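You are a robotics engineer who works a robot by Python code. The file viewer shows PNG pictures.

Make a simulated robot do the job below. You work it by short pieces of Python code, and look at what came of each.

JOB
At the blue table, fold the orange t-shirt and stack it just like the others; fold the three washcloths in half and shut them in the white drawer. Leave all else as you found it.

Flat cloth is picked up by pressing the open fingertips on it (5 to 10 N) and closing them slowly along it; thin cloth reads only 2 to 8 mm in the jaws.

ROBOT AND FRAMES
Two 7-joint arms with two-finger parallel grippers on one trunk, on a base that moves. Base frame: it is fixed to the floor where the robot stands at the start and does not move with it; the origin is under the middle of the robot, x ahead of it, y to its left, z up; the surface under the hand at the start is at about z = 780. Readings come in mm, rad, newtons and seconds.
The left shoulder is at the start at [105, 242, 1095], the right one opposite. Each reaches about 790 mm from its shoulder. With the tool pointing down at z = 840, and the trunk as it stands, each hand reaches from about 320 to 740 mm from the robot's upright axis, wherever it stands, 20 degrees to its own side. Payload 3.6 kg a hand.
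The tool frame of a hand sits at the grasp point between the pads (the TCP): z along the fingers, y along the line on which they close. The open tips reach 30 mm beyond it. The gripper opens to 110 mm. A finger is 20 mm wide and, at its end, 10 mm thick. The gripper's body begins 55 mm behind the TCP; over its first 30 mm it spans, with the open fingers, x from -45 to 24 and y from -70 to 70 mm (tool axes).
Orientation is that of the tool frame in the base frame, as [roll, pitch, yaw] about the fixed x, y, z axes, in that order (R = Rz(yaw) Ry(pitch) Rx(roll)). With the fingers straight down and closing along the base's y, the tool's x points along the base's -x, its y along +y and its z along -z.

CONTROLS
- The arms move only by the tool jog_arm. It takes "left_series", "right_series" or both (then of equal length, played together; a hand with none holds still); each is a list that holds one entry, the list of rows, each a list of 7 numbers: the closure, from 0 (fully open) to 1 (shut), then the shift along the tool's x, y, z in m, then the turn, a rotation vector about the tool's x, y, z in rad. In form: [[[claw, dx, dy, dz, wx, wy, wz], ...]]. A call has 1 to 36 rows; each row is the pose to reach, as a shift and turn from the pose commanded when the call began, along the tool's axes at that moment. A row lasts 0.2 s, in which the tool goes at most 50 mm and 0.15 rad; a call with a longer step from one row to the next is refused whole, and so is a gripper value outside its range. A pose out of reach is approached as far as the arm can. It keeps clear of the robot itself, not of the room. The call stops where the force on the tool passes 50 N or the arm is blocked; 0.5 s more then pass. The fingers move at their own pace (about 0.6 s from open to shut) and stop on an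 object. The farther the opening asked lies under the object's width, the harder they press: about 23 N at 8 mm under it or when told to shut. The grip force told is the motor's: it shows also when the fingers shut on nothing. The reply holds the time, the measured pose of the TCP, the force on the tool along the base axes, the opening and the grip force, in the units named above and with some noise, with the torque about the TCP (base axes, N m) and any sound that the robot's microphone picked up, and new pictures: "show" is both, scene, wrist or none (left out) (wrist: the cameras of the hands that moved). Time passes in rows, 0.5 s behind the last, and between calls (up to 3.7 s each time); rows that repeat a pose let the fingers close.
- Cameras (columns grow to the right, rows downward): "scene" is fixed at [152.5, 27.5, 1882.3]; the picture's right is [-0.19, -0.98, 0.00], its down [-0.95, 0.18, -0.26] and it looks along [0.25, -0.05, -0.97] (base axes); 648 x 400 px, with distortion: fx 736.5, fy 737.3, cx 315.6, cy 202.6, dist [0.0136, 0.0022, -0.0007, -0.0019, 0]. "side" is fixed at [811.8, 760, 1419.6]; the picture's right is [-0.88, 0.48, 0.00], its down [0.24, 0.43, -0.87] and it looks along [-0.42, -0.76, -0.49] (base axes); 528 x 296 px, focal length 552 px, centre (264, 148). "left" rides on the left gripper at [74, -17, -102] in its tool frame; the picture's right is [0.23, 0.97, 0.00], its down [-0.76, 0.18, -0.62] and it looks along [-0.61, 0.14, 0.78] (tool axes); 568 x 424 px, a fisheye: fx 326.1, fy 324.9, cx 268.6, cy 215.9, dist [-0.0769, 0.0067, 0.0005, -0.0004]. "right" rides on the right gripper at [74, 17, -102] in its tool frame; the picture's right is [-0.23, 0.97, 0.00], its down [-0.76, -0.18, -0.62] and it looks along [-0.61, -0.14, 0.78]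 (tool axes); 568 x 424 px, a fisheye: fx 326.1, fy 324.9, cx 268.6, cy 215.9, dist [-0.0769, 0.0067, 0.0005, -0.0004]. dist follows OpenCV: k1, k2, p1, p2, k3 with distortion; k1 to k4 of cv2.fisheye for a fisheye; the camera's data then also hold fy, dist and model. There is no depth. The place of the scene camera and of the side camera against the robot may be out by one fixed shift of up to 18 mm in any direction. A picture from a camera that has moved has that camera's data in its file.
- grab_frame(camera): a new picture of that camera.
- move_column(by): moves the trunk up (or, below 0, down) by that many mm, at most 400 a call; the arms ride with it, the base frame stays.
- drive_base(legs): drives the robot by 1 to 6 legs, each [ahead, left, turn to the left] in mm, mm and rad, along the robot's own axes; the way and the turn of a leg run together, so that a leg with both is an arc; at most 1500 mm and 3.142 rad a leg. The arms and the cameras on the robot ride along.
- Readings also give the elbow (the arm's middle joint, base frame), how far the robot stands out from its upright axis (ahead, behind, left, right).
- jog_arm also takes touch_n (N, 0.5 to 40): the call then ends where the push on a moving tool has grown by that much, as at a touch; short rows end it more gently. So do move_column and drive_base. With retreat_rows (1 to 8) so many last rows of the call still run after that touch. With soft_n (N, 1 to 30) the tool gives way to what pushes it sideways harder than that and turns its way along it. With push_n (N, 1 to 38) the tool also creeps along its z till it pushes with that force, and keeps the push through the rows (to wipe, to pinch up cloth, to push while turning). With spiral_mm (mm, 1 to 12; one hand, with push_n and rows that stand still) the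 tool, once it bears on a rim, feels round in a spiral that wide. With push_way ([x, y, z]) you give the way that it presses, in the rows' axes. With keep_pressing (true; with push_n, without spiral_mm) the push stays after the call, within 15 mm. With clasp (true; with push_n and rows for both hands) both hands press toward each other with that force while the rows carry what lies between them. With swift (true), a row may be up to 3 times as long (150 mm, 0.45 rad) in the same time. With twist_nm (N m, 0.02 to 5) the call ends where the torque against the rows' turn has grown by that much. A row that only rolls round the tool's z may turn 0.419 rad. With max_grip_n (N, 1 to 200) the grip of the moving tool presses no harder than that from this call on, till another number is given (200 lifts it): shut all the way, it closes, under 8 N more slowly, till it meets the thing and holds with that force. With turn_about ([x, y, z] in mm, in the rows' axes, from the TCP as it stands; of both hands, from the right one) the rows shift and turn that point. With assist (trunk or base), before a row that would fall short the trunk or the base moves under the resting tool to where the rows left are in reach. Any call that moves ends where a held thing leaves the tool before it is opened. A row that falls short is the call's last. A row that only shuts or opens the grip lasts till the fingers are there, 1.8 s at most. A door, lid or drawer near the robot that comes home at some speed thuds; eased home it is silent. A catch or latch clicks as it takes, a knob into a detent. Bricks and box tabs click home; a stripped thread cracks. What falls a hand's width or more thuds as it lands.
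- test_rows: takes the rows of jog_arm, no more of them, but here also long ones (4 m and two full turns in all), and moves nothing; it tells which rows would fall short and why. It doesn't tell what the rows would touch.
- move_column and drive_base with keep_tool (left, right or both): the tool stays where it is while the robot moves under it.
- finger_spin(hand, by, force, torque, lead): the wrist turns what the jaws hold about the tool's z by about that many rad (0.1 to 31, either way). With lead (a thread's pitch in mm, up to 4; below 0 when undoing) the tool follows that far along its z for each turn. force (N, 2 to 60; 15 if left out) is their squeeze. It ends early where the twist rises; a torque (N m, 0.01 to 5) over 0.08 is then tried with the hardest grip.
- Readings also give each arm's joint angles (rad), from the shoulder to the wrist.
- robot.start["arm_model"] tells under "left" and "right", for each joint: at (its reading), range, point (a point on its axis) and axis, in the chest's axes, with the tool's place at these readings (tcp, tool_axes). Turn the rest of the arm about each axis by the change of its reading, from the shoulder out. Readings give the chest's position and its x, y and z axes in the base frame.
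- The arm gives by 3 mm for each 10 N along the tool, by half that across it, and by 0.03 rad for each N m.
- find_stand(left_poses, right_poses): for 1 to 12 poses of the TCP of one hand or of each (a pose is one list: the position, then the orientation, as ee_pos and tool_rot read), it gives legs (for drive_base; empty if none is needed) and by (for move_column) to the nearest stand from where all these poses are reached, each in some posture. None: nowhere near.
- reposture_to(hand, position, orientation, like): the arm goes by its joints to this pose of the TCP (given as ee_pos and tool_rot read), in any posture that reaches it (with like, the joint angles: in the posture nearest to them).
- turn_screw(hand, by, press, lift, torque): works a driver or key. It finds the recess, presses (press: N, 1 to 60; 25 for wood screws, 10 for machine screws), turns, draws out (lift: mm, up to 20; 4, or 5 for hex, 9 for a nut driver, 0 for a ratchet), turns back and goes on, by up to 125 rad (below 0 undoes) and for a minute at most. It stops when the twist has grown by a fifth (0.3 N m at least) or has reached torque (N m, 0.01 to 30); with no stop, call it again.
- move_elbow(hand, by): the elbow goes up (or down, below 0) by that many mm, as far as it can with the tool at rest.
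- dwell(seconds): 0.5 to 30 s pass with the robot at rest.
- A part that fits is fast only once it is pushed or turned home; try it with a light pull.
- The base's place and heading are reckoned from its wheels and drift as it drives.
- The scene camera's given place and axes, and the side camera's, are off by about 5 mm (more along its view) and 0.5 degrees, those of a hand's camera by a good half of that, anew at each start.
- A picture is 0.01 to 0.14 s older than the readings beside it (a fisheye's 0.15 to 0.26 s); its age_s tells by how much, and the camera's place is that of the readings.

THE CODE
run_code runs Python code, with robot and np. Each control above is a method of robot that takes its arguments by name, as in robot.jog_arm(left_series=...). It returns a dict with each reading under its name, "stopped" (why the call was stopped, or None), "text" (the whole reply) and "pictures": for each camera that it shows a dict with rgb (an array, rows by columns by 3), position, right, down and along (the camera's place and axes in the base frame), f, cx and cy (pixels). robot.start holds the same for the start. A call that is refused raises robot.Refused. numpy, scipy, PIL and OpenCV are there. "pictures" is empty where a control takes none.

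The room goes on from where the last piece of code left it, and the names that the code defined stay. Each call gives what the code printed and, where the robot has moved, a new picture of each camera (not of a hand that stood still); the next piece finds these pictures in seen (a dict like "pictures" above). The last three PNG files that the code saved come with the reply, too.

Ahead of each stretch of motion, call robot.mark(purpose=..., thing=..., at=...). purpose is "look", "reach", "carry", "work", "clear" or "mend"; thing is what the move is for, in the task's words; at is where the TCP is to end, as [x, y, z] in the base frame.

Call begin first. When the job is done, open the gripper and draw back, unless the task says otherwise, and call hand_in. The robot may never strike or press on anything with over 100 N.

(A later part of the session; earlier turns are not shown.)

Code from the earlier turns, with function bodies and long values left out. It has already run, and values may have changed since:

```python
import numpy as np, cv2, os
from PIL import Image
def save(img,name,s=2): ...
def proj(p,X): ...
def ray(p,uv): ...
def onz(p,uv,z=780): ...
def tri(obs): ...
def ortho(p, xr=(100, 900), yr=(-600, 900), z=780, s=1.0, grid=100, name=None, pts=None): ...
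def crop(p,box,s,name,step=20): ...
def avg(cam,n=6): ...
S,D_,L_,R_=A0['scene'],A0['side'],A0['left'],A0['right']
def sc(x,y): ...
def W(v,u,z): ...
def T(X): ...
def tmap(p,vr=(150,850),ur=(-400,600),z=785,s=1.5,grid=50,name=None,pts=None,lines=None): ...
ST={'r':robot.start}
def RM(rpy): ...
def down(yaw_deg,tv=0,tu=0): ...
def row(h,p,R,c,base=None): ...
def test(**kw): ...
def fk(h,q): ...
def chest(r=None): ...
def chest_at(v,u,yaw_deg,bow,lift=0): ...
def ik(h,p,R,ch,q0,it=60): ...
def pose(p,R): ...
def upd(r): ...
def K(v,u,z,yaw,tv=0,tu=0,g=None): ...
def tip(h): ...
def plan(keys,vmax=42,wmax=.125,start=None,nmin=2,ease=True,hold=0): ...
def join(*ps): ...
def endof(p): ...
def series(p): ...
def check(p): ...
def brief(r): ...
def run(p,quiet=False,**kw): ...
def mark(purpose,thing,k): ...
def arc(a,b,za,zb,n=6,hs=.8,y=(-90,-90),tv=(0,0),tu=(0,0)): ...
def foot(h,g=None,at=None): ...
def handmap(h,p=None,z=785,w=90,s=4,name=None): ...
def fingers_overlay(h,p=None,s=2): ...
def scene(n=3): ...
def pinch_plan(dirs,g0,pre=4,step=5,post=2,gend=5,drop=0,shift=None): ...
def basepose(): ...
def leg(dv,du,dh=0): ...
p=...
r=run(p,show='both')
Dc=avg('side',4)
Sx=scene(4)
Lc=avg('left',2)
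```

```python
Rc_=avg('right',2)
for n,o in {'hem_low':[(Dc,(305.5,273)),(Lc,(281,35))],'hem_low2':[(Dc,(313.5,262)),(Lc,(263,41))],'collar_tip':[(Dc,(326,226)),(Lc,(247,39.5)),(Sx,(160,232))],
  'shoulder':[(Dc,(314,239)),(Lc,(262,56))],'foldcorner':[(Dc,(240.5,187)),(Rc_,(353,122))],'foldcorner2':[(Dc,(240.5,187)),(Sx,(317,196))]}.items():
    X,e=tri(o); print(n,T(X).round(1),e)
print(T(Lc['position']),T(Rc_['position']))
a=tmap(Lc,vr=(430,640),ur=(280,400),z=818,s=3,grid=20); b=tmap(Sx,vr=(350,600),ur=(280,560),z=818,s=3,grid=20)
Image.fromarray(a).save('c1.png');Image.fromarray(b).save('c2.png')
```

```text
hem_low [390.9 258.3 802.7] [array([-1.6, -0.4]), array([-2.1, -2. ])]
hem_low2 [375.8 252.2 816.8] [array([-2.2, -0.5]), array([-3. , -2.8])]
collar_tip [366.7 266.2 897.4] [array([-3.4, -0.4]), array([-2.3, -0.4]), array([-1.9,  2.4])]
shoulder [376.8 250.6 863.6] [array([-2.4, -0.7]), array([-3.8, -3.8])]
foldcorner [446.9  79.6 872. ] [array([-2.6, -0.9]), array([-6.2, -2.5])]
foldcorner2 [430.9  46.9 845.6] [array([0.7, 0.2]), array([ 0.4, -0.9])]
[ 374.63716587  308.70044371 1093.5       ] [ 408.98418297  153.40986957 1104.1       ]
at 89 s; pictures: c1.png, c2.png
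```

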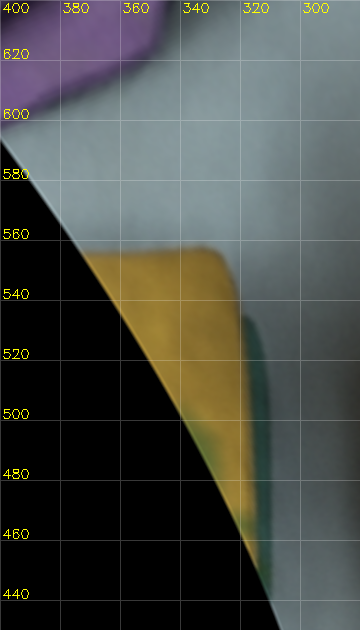

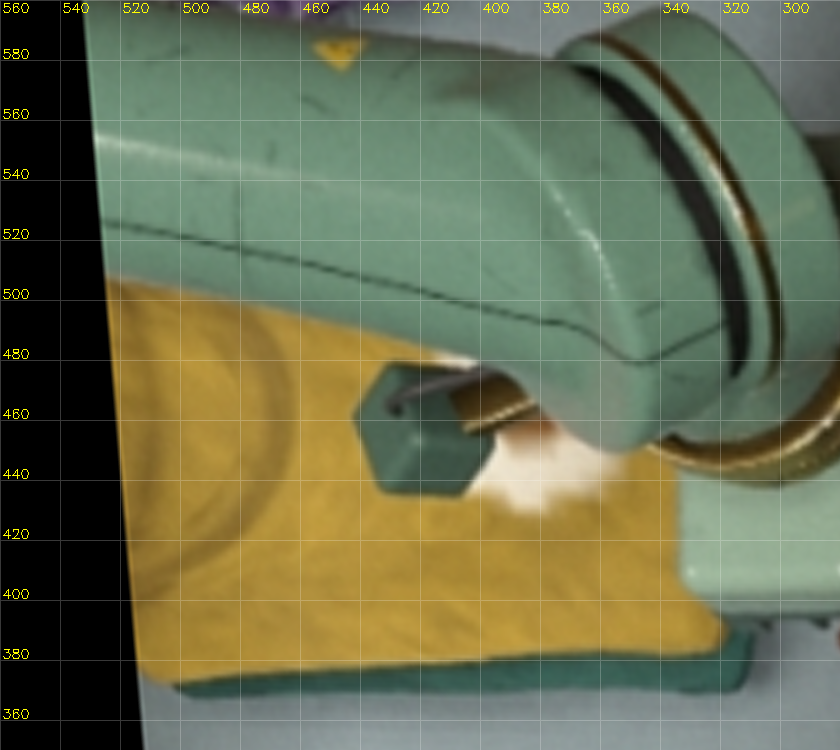

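```python
p=plan({'left':[K(438,222,1000,-96,0,-5)],'right':[K(402,96,998,-98,0,6)]},vmax=22)
print(check(p), T(np.array(ST['r']['left_elbow'])), ST['r']['stands out'])
mark('carry','orange t-shirt',K(438,480,1000,-96,0,-5))
r=run(p,quiet=True)
r=upd(robot.drive_base(legs=[leg(1,259)])); brief(r); print(basepose(),T(np.array(r['left_elbow'])))
```

```text
4 rows: every row is in reach [ 428.42322023  527.26535479 1139.        ] [470.0, 270.0, 450.0, 420.0]
t=92.8 stopped=None
 left: tip=[437.6 480.6 999.8] gap=9.2 grip=22.2 F=[-1.2, -1.5, -0.1] q=[ 1.96  0.55 -1.33  2.    2.57 -2.13  0.69]
 right: tip=[402.8 355.3 997.9] gap=10.8 grip=20.5 F=[1.0, 1.2, -0.8] q=[ 2.02  0.45 -1.4   1.98 -1.92  1.99 -0.65] 
 
(np.float64(-2.2330704177817964), np.float64(453.6013926306986), -0.289) [ 426.78608767  779.21245201 1145.3       ]
at 93 s; pictures: scene, right, left, side
```

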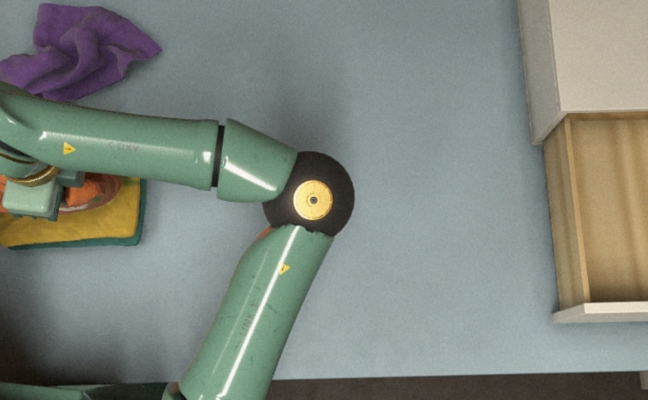

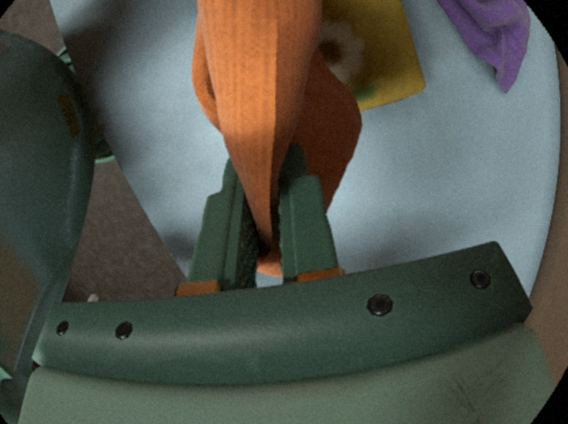

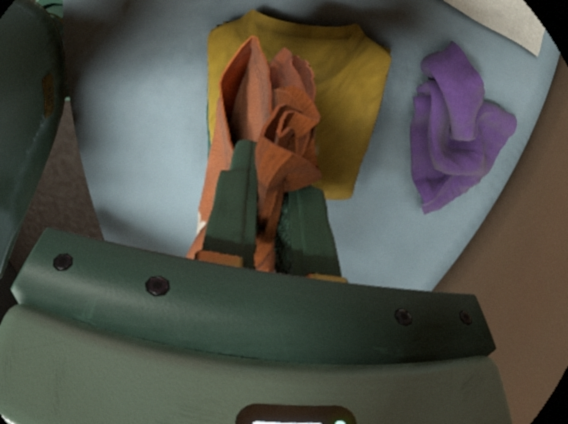

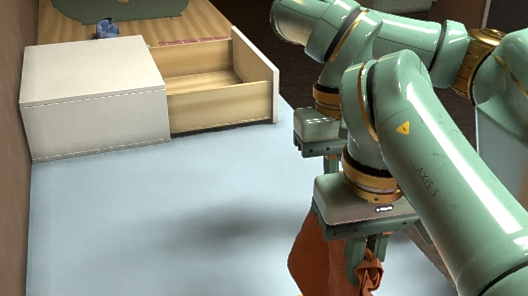

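```python
DRW=avg('side',6); DRS=scene(4); Lc=avg('left',3); Rc_=avg('right',3); PUR_L=Lc; PUR_R=Rc_
a=tmap(Lc,vr=(320,800),ur=(280,620),z=818,s=2.2,grid=20); b=tmap(Rc_,vr=(320,800),ur=(250,500),z=816,s=2.2,grid=20)
Image.fromarray(np.hstack([a,b])).save('c1.png')
crop(Lc,(190,0,420,220),5,'c2.png',10)
```

```text
at 93 s; pictures: c1.png, c2.png
```

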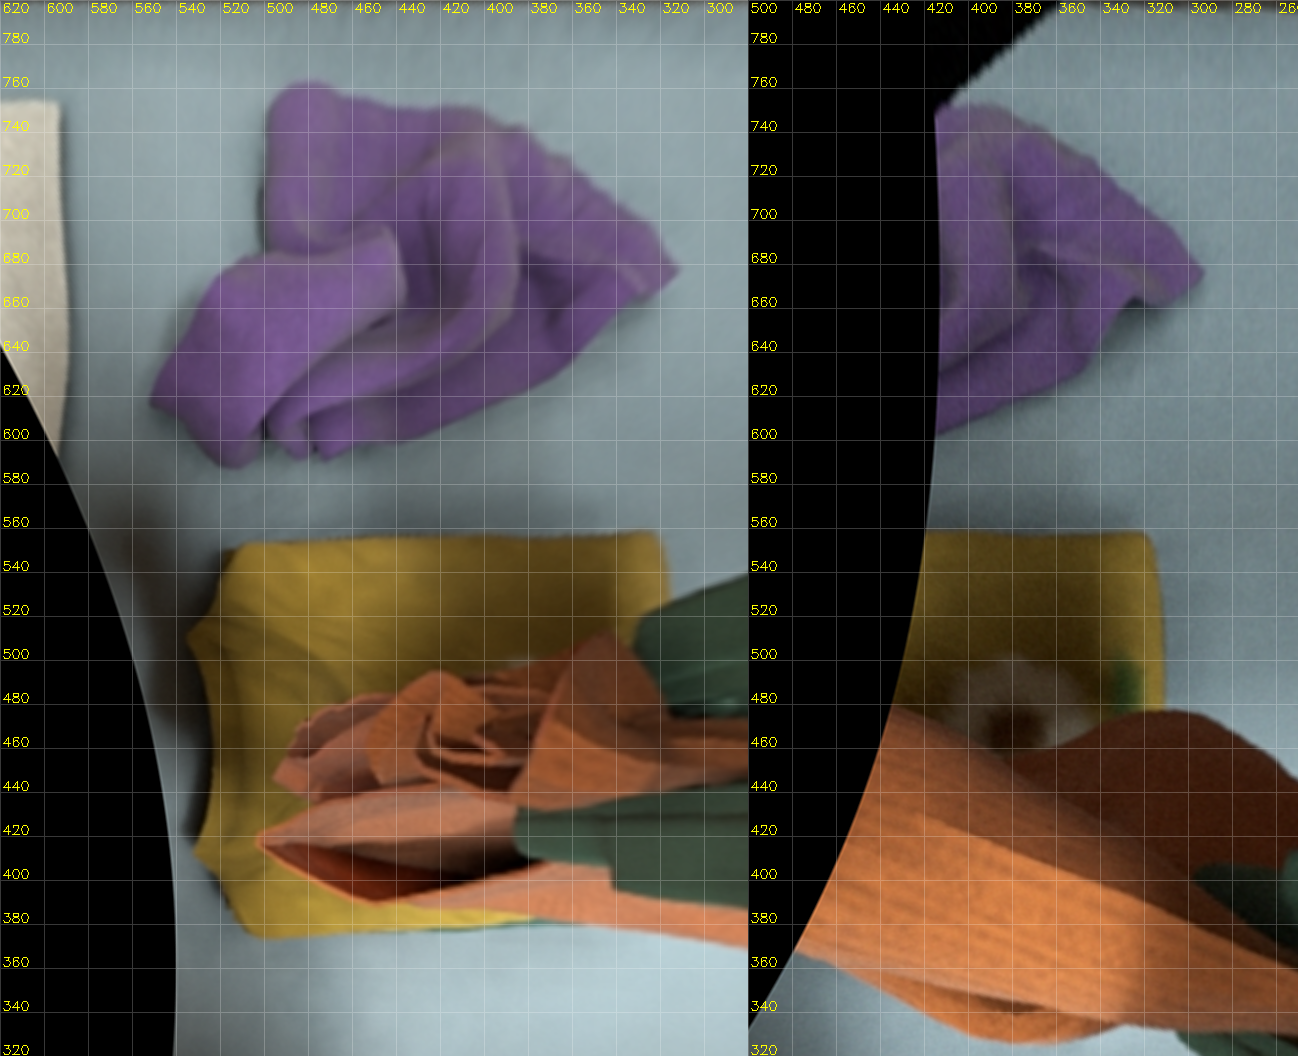

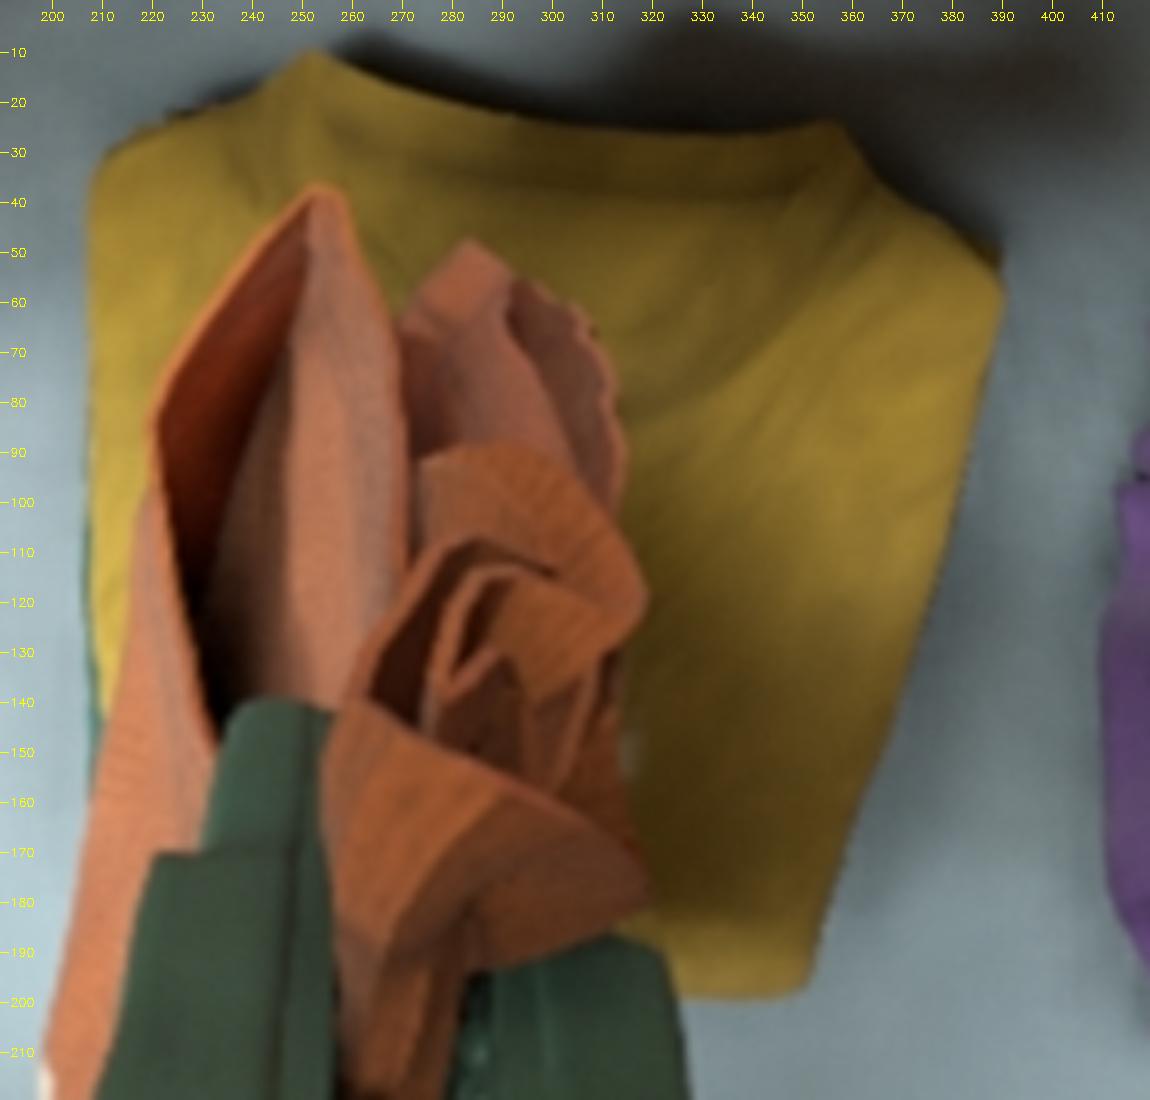

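```python
p=plan({'left':[K(428,481,978,-96,0,-5),K(402,482,957,-96,0,-5),K(374,482,935,-96,0,-5)],'right':[K(388,356,982,-98,0,6),K(360,357,962,-98,0,6),K(336,357,936,-98,0,6)]},vmax=18)
print(check(p))
mark('carry','orange t-shirt',K(492,482,848,-90,-30,-5))
r=run(p,show='both')
crop(r['pictures']['left'],(170,0,420,240),5,'c2.png',10)
```

```text
7 rows: every row is in reach
t=94.7 stopped=None
 left: tip=[373.8 481.3 934.7] gap=9.2 grip=22.4 F=[-0.7, -1.5, 0.0] q=[ 1.84  0.56 -1.38  2.28  2.36 -1.99  0.84]
 right: tip=[336.1 356.7 936.2] gap=10.8 grip=19.7 F=[1.4, 1.3, -0.2] q=[ 1.88  0.47 -1.41  2.29 -2.02  1.9  -0.35] 
 left joints allow a turn about the tool's z of: [4.363, -3.316] | right joints allow a turn about the tool's z of: [3.84, -2.793]
at 95 s; pictures: scene, right, left, side, c2.png
```

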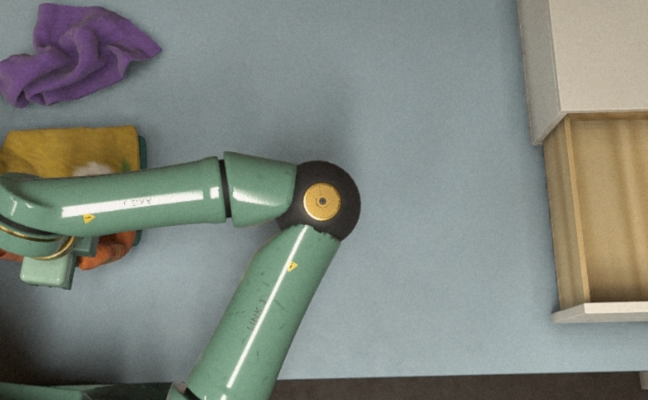

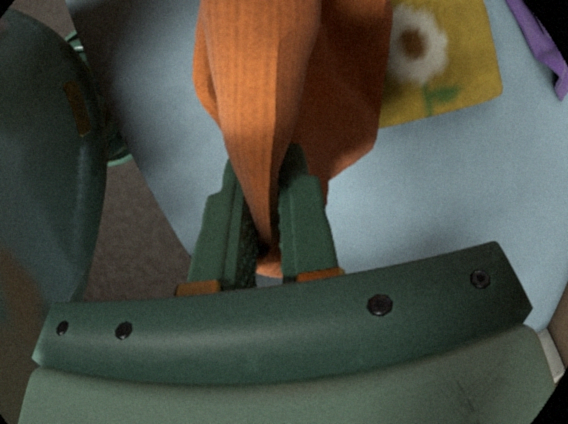

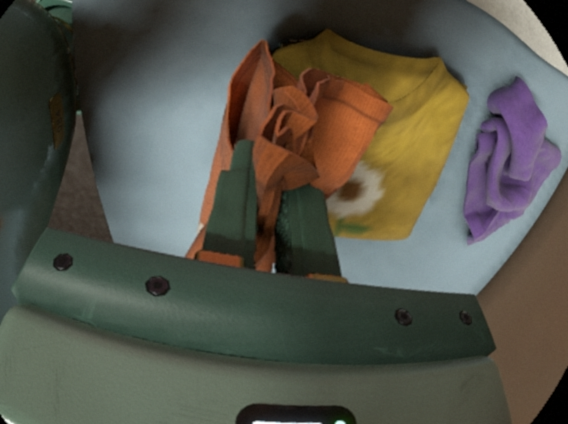

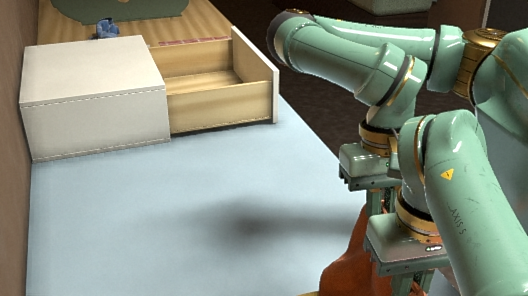

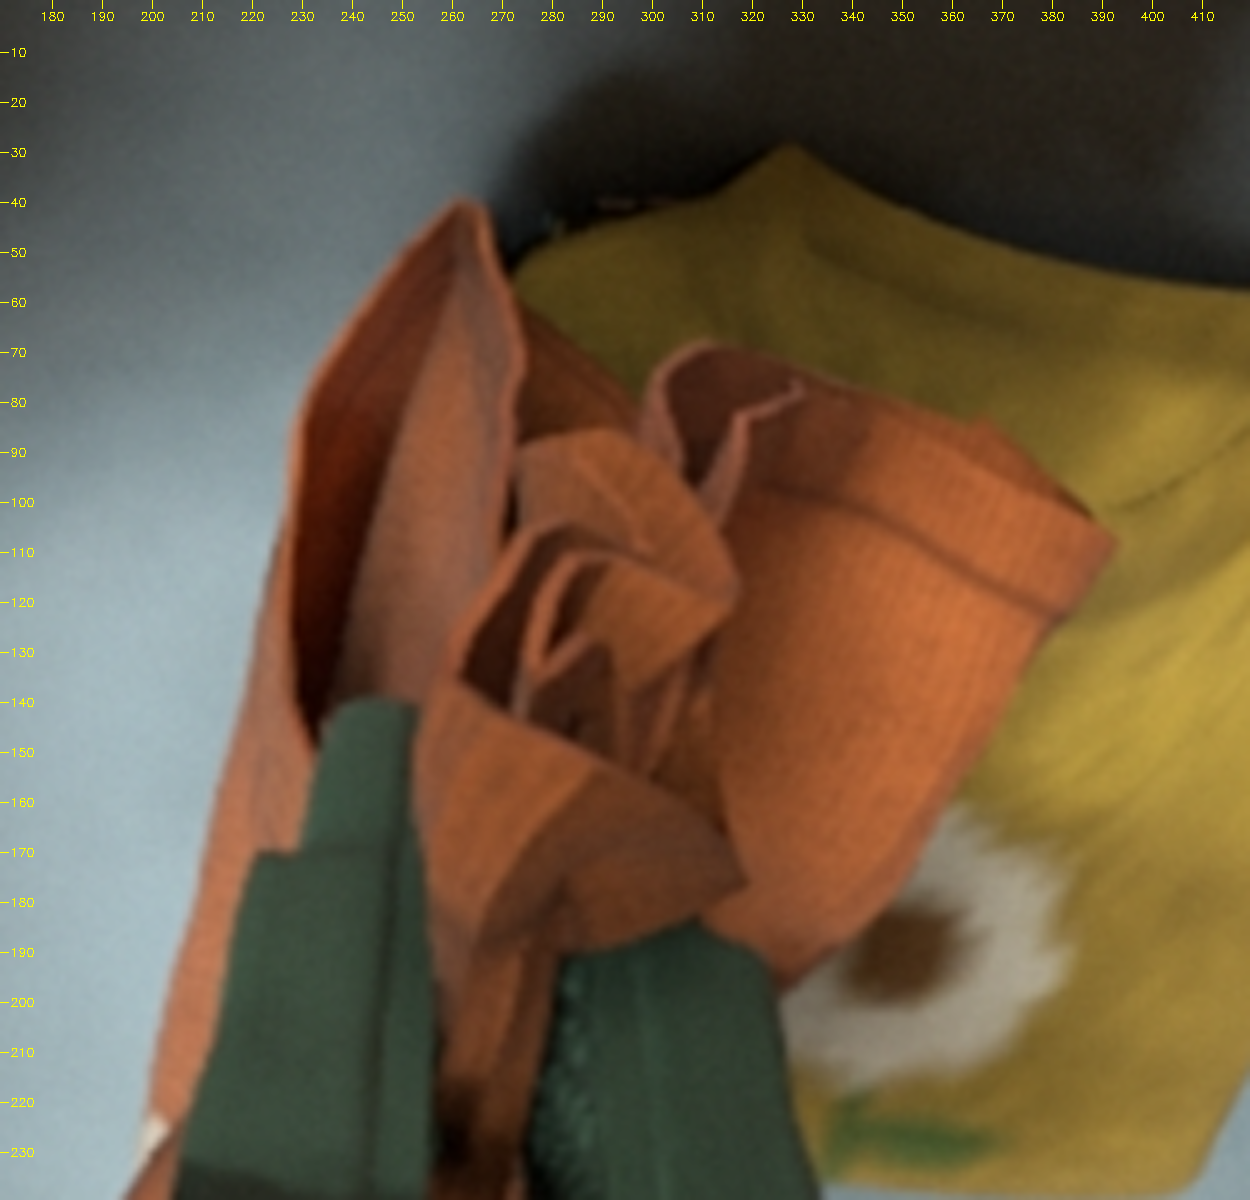

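```python
Lc=avg('left',3); Rc_=avg('right',3); Sx=scene(4); Dc=avg('side',3)
a=tmap(Lc,vr=(300,580),ur=(300,560),z=826,s=2.8,grid=20); b=tmap(Rc_,vr=(300,580),ur=(260,500),z=826,s=2.8,grid=20)
Image.fromarray(np.hstack([a,b])).save('c1.png')
tmap(Sx,vr=(300,580),ur=(280,540),z=826,s=3,grid=20,name='c2.png')
crop(Dc,(280,180,440,296),7,'c3.png',10)
print(T(Lc['position']),T(Rc_['position']))
```

```text
[ 364.78132907  566.90157167 1060.4       ] [ 363.66897759  412.18821519 1076.1       ]
at 95 s; pictures: c1.png, c2.png, c3.png
```

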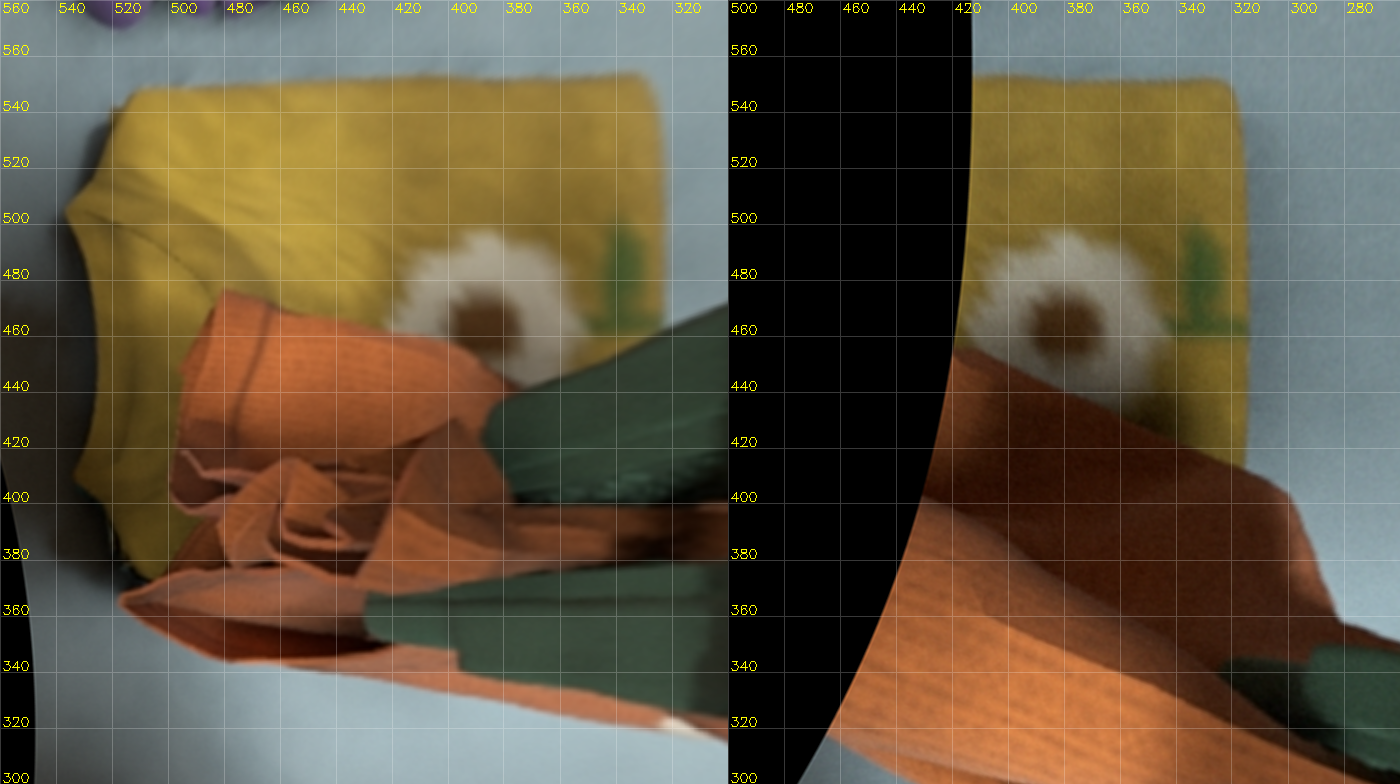

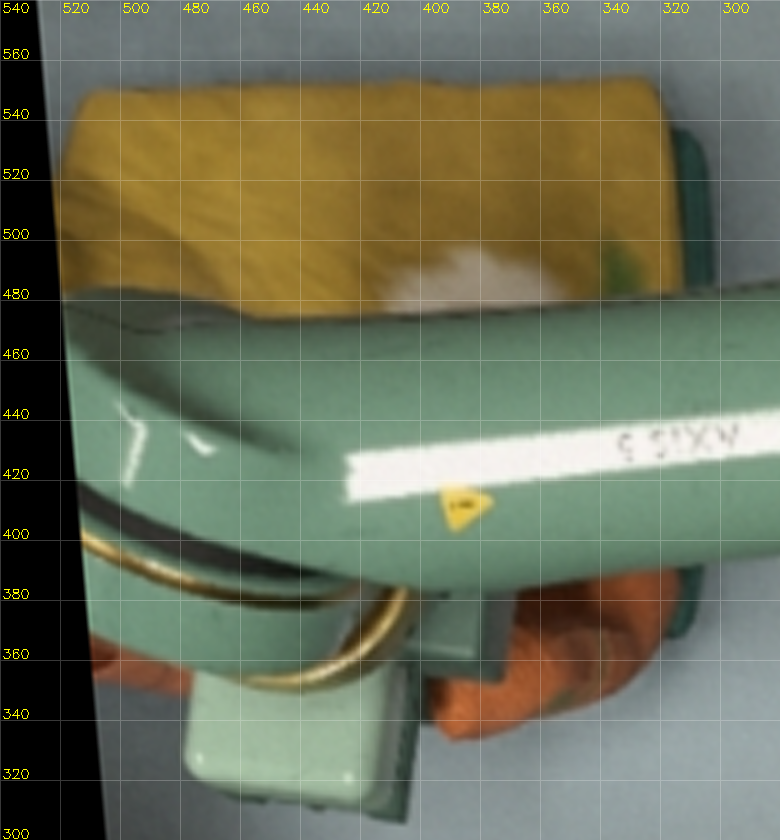

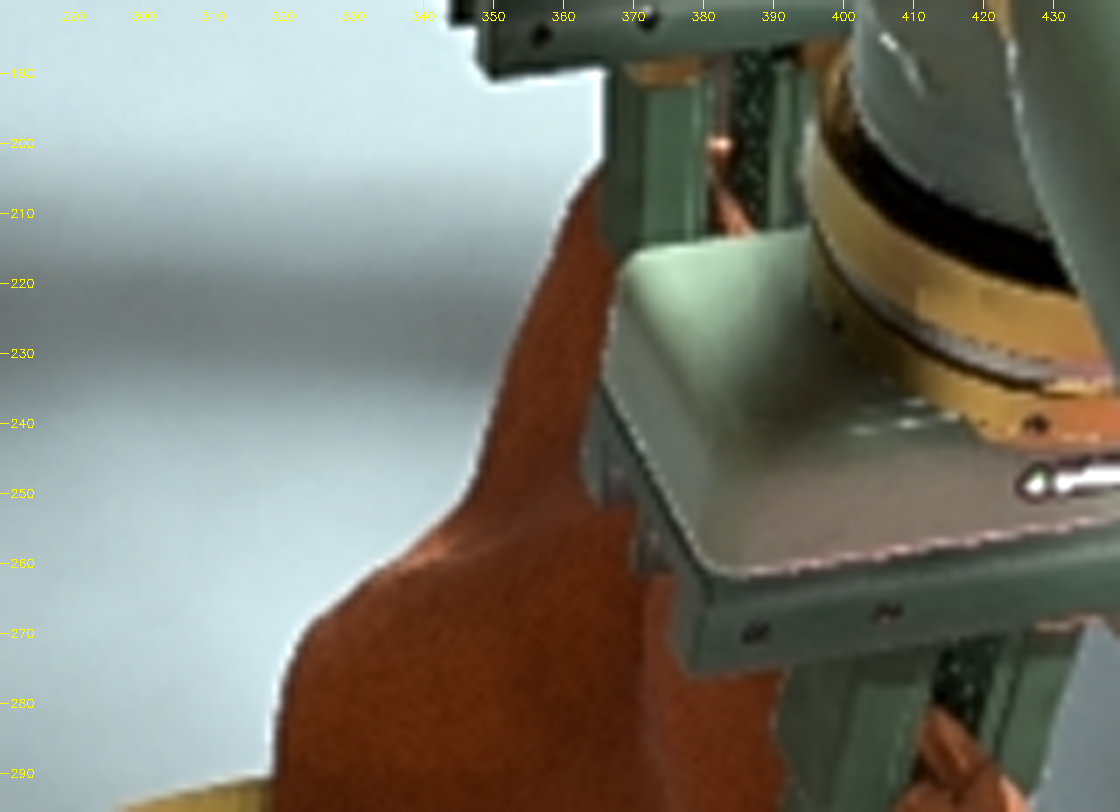

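```python
p=plan({'left':[K(352,483,935,-96,0,-5),K(398,484,935,-93,-4,-5),K(448,485,912,-90,-14,-5),K(478,485,878,-90,-23,-5),K(490,485,850,-90,-30,-5)],
        'right':[K(312,359,938,-98,0,6),K(385,355,940,-94,-4,6),K(452,354,915,-90,-14,6),K(482,354,879,-90,-23,6),K(494,354,848,-90,-30,6)]},vmax=24)
c_=check(p); print(c_)
if 'every row' in c_:
    mark('carry','orange t-shirt',K(490,485,850,-90,-30,-5))
    r=run(p,show='both'); H=r['pictures']
    a=tmap(H['left'],vr=(330,600),ur=(300,560),z=832,s=2.8,grid=20); b=tmap(scene(),vr=(330,600),ur=(280,540),z=832,s=2.8,grid=20)
    Image.fromarray(np.hstack([a,b])).save('c1.png')
```

```text
12 rows: every row is in reach
t=97.9 stopped=None
 left: tip=[489.9 485.9 849.7] gap=8.8 grip=21.6 F=[0.3, -0.3, 0.2] q=[ 1.61  0.43 -1.43  1.38  2.66 -2.2   0.33]
 right: tip=[493.7 353.5 848.9] gap=10.5 grip=19.3 F=[0.0, 0.6, 0.0] q=[ 1.8   0.12 -1.76  1.05 -1.76  2.09 -1.49] 
 left joints allow a turn about the tool's z of: [3.84, -3.142] | right joints allow a turn about the tool's z of: [4.887, -1.396]
at 98 s; pictures: scene, right, left, side, c1.png
```

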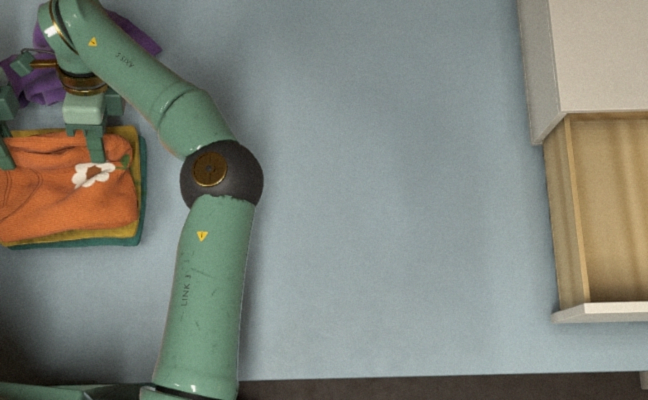

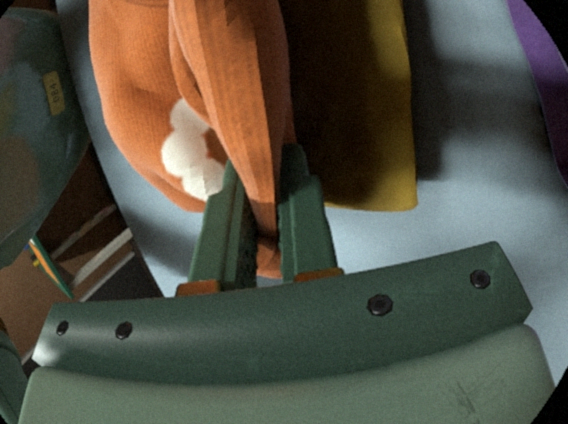

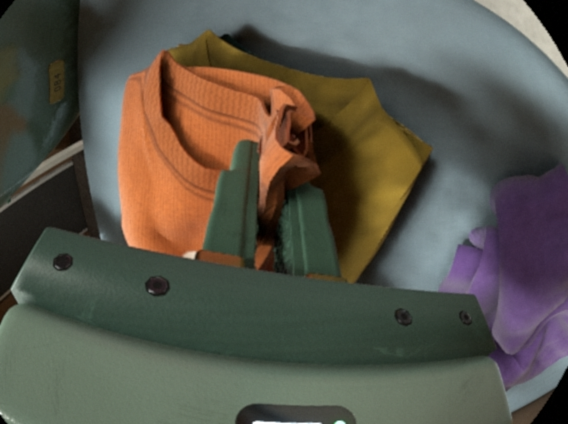

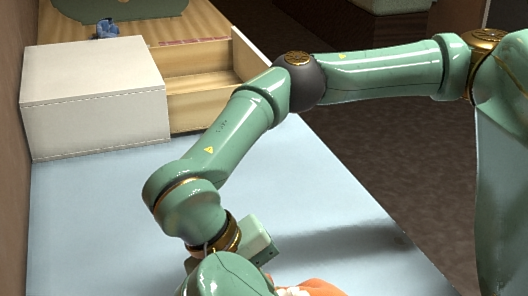

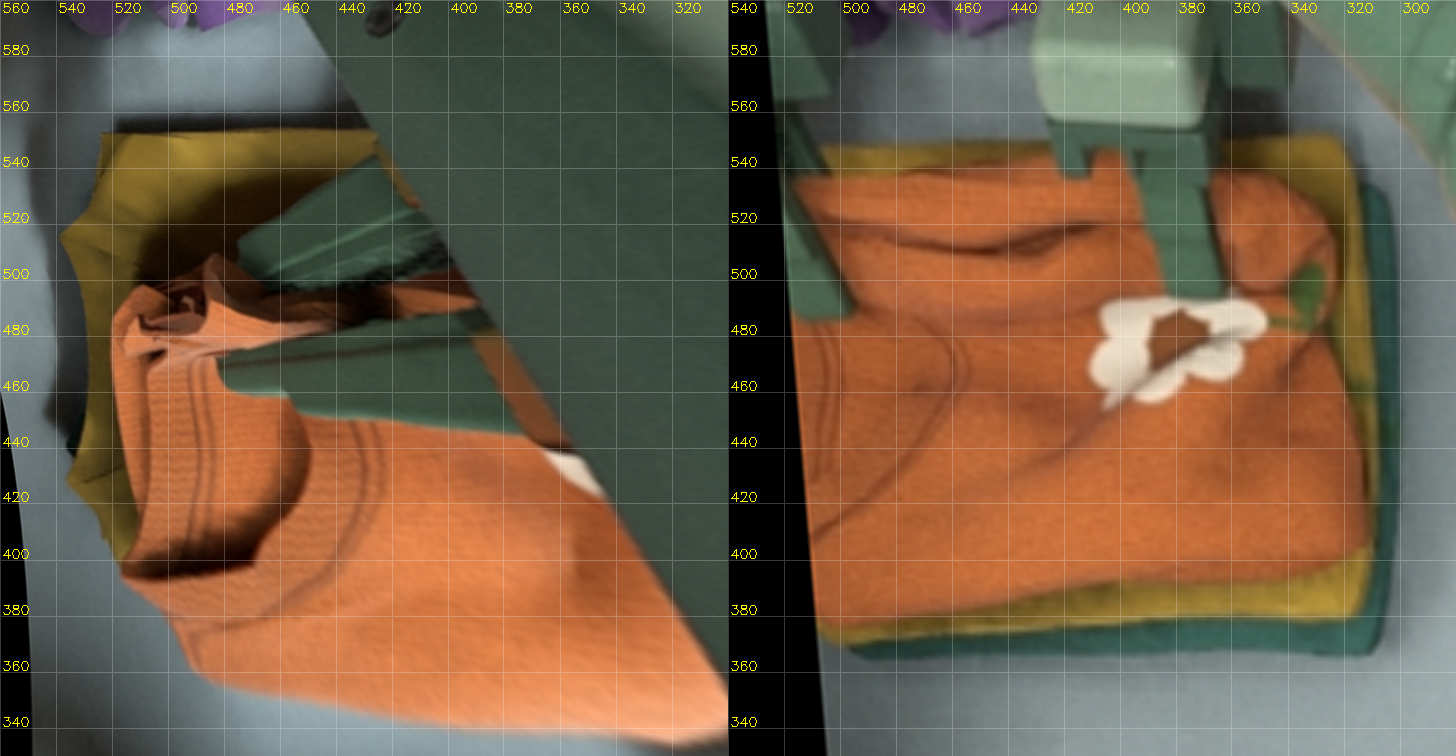

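```python
a=plan({'left':[K(491,486,851,-90,-28,-5,g=34)],'right':[K(497,353,849,-90,-28,6,g=34)]},nmin=3)
b=plan({'left':[K(530,486,848,-90,-16,-5,g=34),K(562,486,847,-90,-8,-5,g=34),K(565,500,900,-90,0,-5,g=40),K(540,540,950,-80,0,-5,g=60)],
        'right':[K(535,353,845,-90,-14,6,g=34),K(566,353,844,-90,-4,6,g=34),K(560,335,900,-90,5,8,g=40),K(520,230,930,-90,5,10,g=60)]},start=endof(a),vmax=28)
p=join(a,b); c_=check(p); print(c_)
if 'every row' in c_:
    mark('clear','orange t-shirt',K(540,540,950,-80,0,-5))
    r=run(p,show='both'); H=r['pictures']
    a=tmap(H['left'],vr=(330,600),ur=(300,560),z=838,s=2.8,grid=20); b=tmap(scene(),vr=(330,600),ur=(280,540),z=838,s=2.8,grid=20)
    Image.fromarray(np.hstack([a,b])).save('c1.png')
```

```text
14 rows: every row is in reach
t=105.3 stopped=None
 left: tip=[540.1 540.3 950. ] gap=61.0 grip=0.1 F=[0.1, 0.0, -0.1] q=[ 1.82  0.67 -1.34  1.75  2.38 -2.12  0.56]
 right: tip=[520.9 229.7 929. ] gap=60.6 grip=0.0 F=[0.3, 0.2, -0.1] q=[ 1.93  0.71 -1.57  1.73 -1.96  1.74 -1.21] 
 left joints allow a turn about the tool's z of: [4.014, -3.142] | right joints allow a turn about the tool's z of: [4.712, -1.745]
at 105 s; pictures: scene, right, left, side, c1.png
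```

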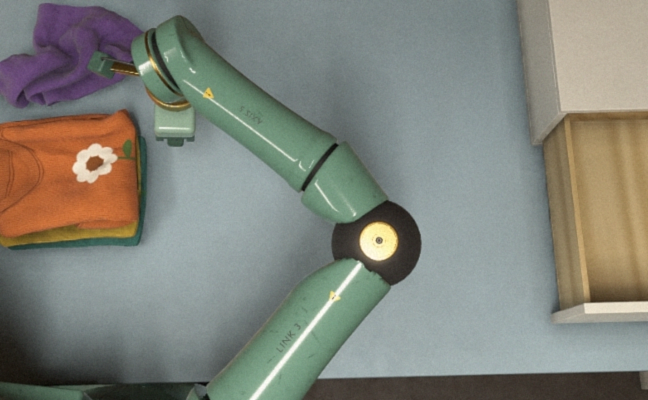

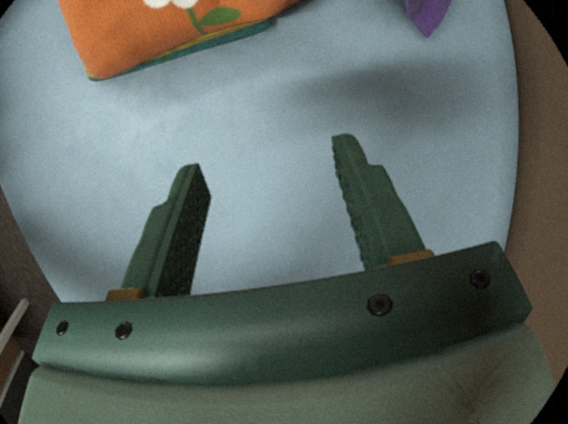

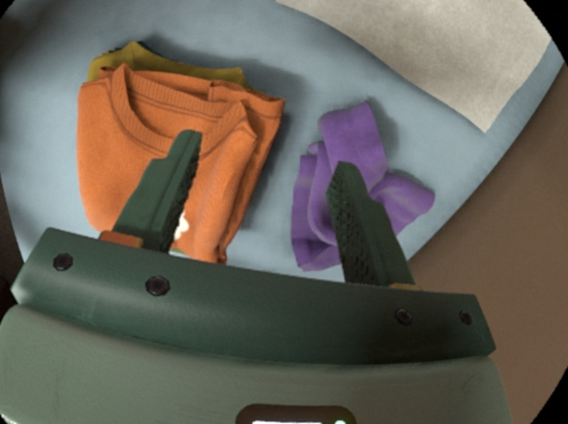

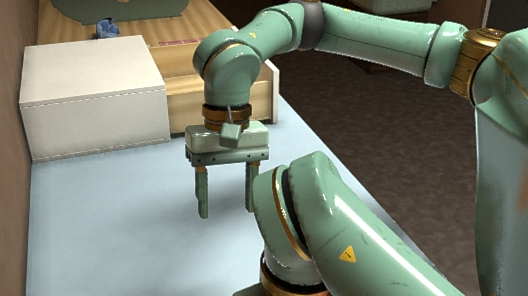

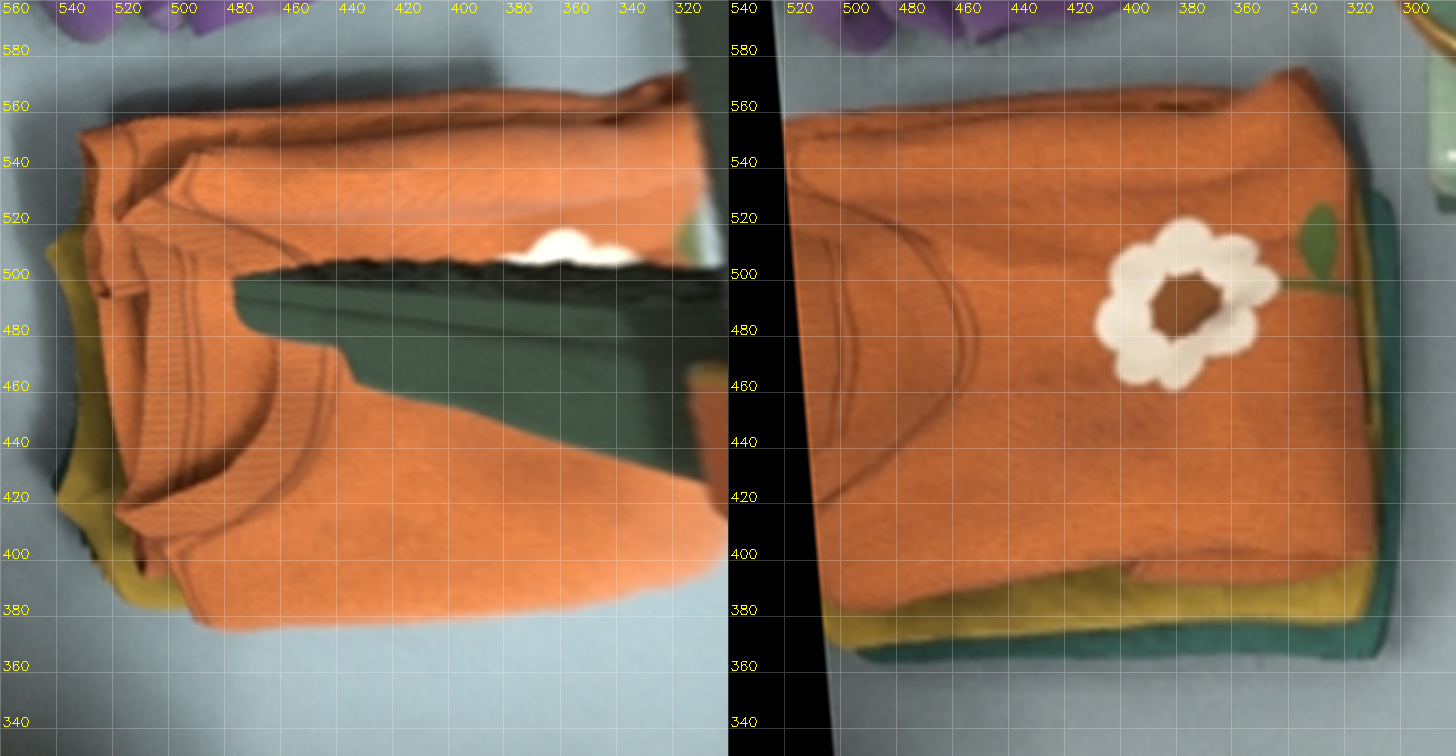

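```python
Lc=avg('left',3); Rc_=avg('right',3); Sx=scene(4); LC_stack=Lc
crop(Lc,(60,20,320,280),4.5,'c1.png',10)
crop(Rc_,(40,0,320,100),5,'c2.png',10)
crop(Sx,(0,95,160,255),7,'c3.png',10)
```

```text
at 105 s; pictures: c1.png, c2.png, c3.png
```

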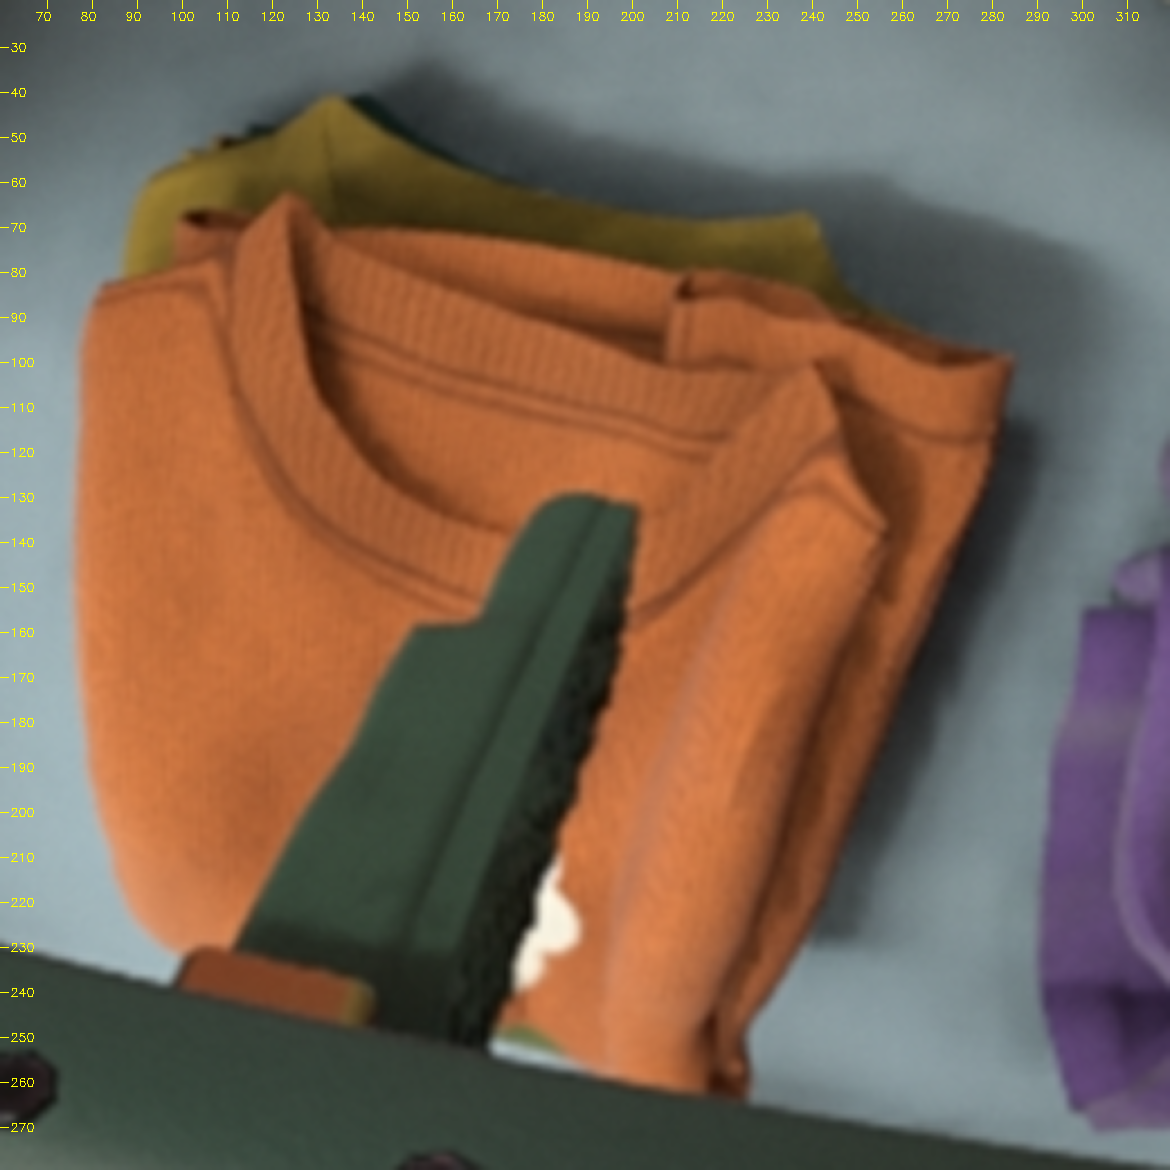

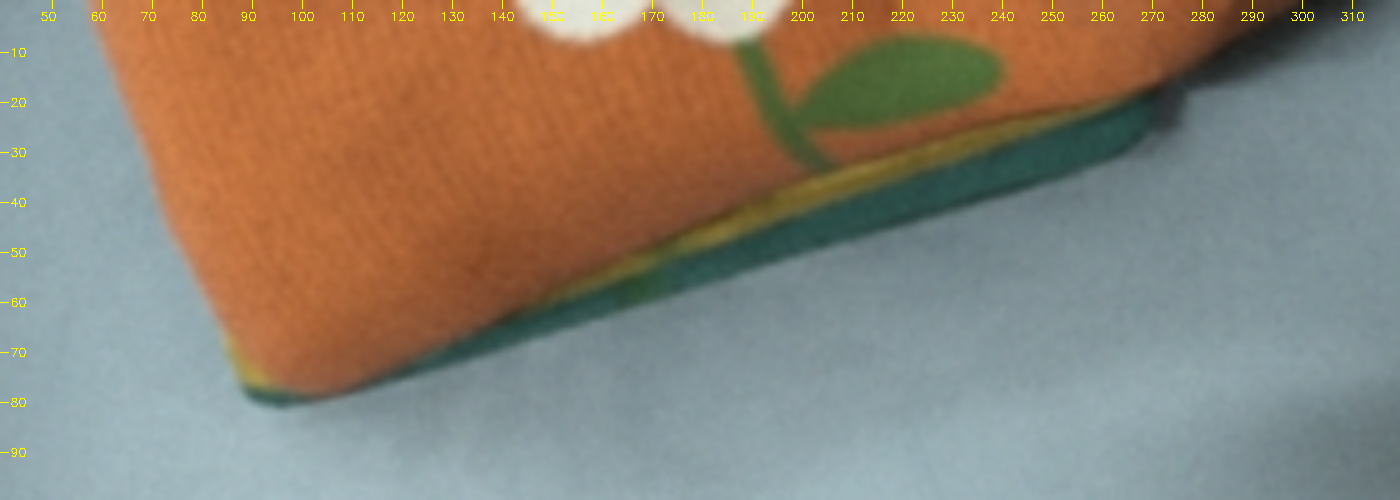

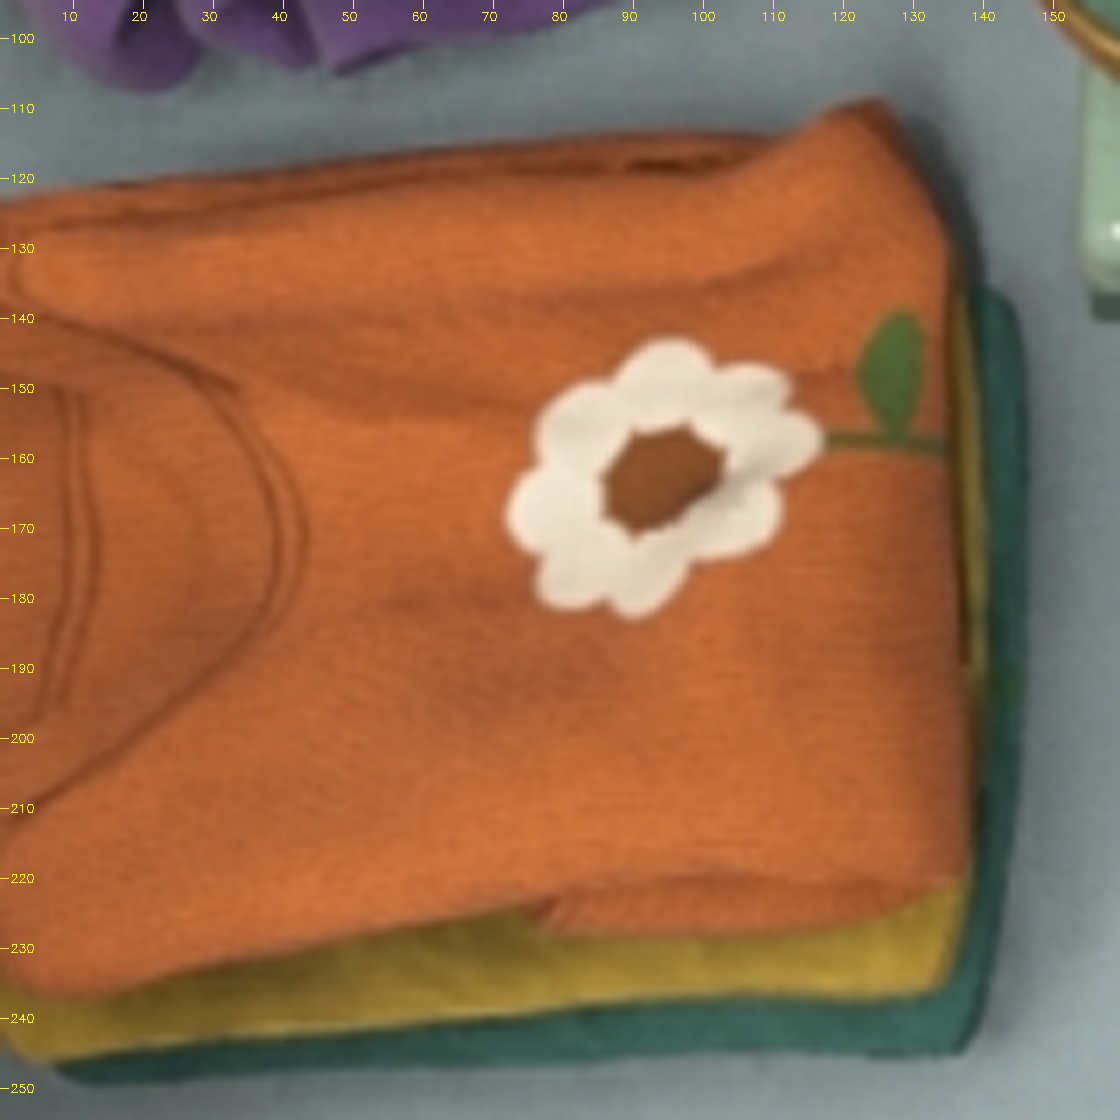

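```python
for n,o in {'leaf_tip':[(Sx,(128,139)),(Rc_,(240,14))],'leaf_base':[(Sx,(127.3,156.5)),(Rc_,(198,24))],'petal':[(Sx,(117,157)),(Rc_,(189,7.5))],
  'shoulder':[(Sx,(2,234)),(Lc,(82,84))],'petalfar':[(Sx,(95,143)),(Lc,(188,225))]}.items():
    X,e=tri(o); print(n,T(X).round(1),e)
crop(DRW,(130,10,300,150),8,'c1.png',10)
a=tmap(L_,vr=(150,850),ur=(500,1000),z=783,s=1.4,grid=50); b=tmap(Lc,vr=(150,850),ur=(280,780),z=783,s=1.4,grid=50)
Image.fromarray(np.hstack([a,b])).save('c2.png')
crop(Lc,(280,80,450,290),6,'c3.png',10)
```

```text
leaf_tip [524.  320.6 848.9] [array([ 3. , -0.5]), array([-3., -5.])]
leaf_base [495.5 320.6 851.6] [array([ 2.5, -0.3]), array([-2.2, -4.2])]
petal [493.4 334.6 855.3] [array([ 2.6, -0. ]), array([-1.7, -4.3])]
shoulder [384.2 496.9 851.1] [array([ 0.6, -0.6]), array([-0.8, -0.9])]
petalfar [517.4 373.5 848.8] [array([-0.1,  0.5]), array([0.5, 0.4])]
at 105 s; pictures: c1.png, c2.png, c3.png
```

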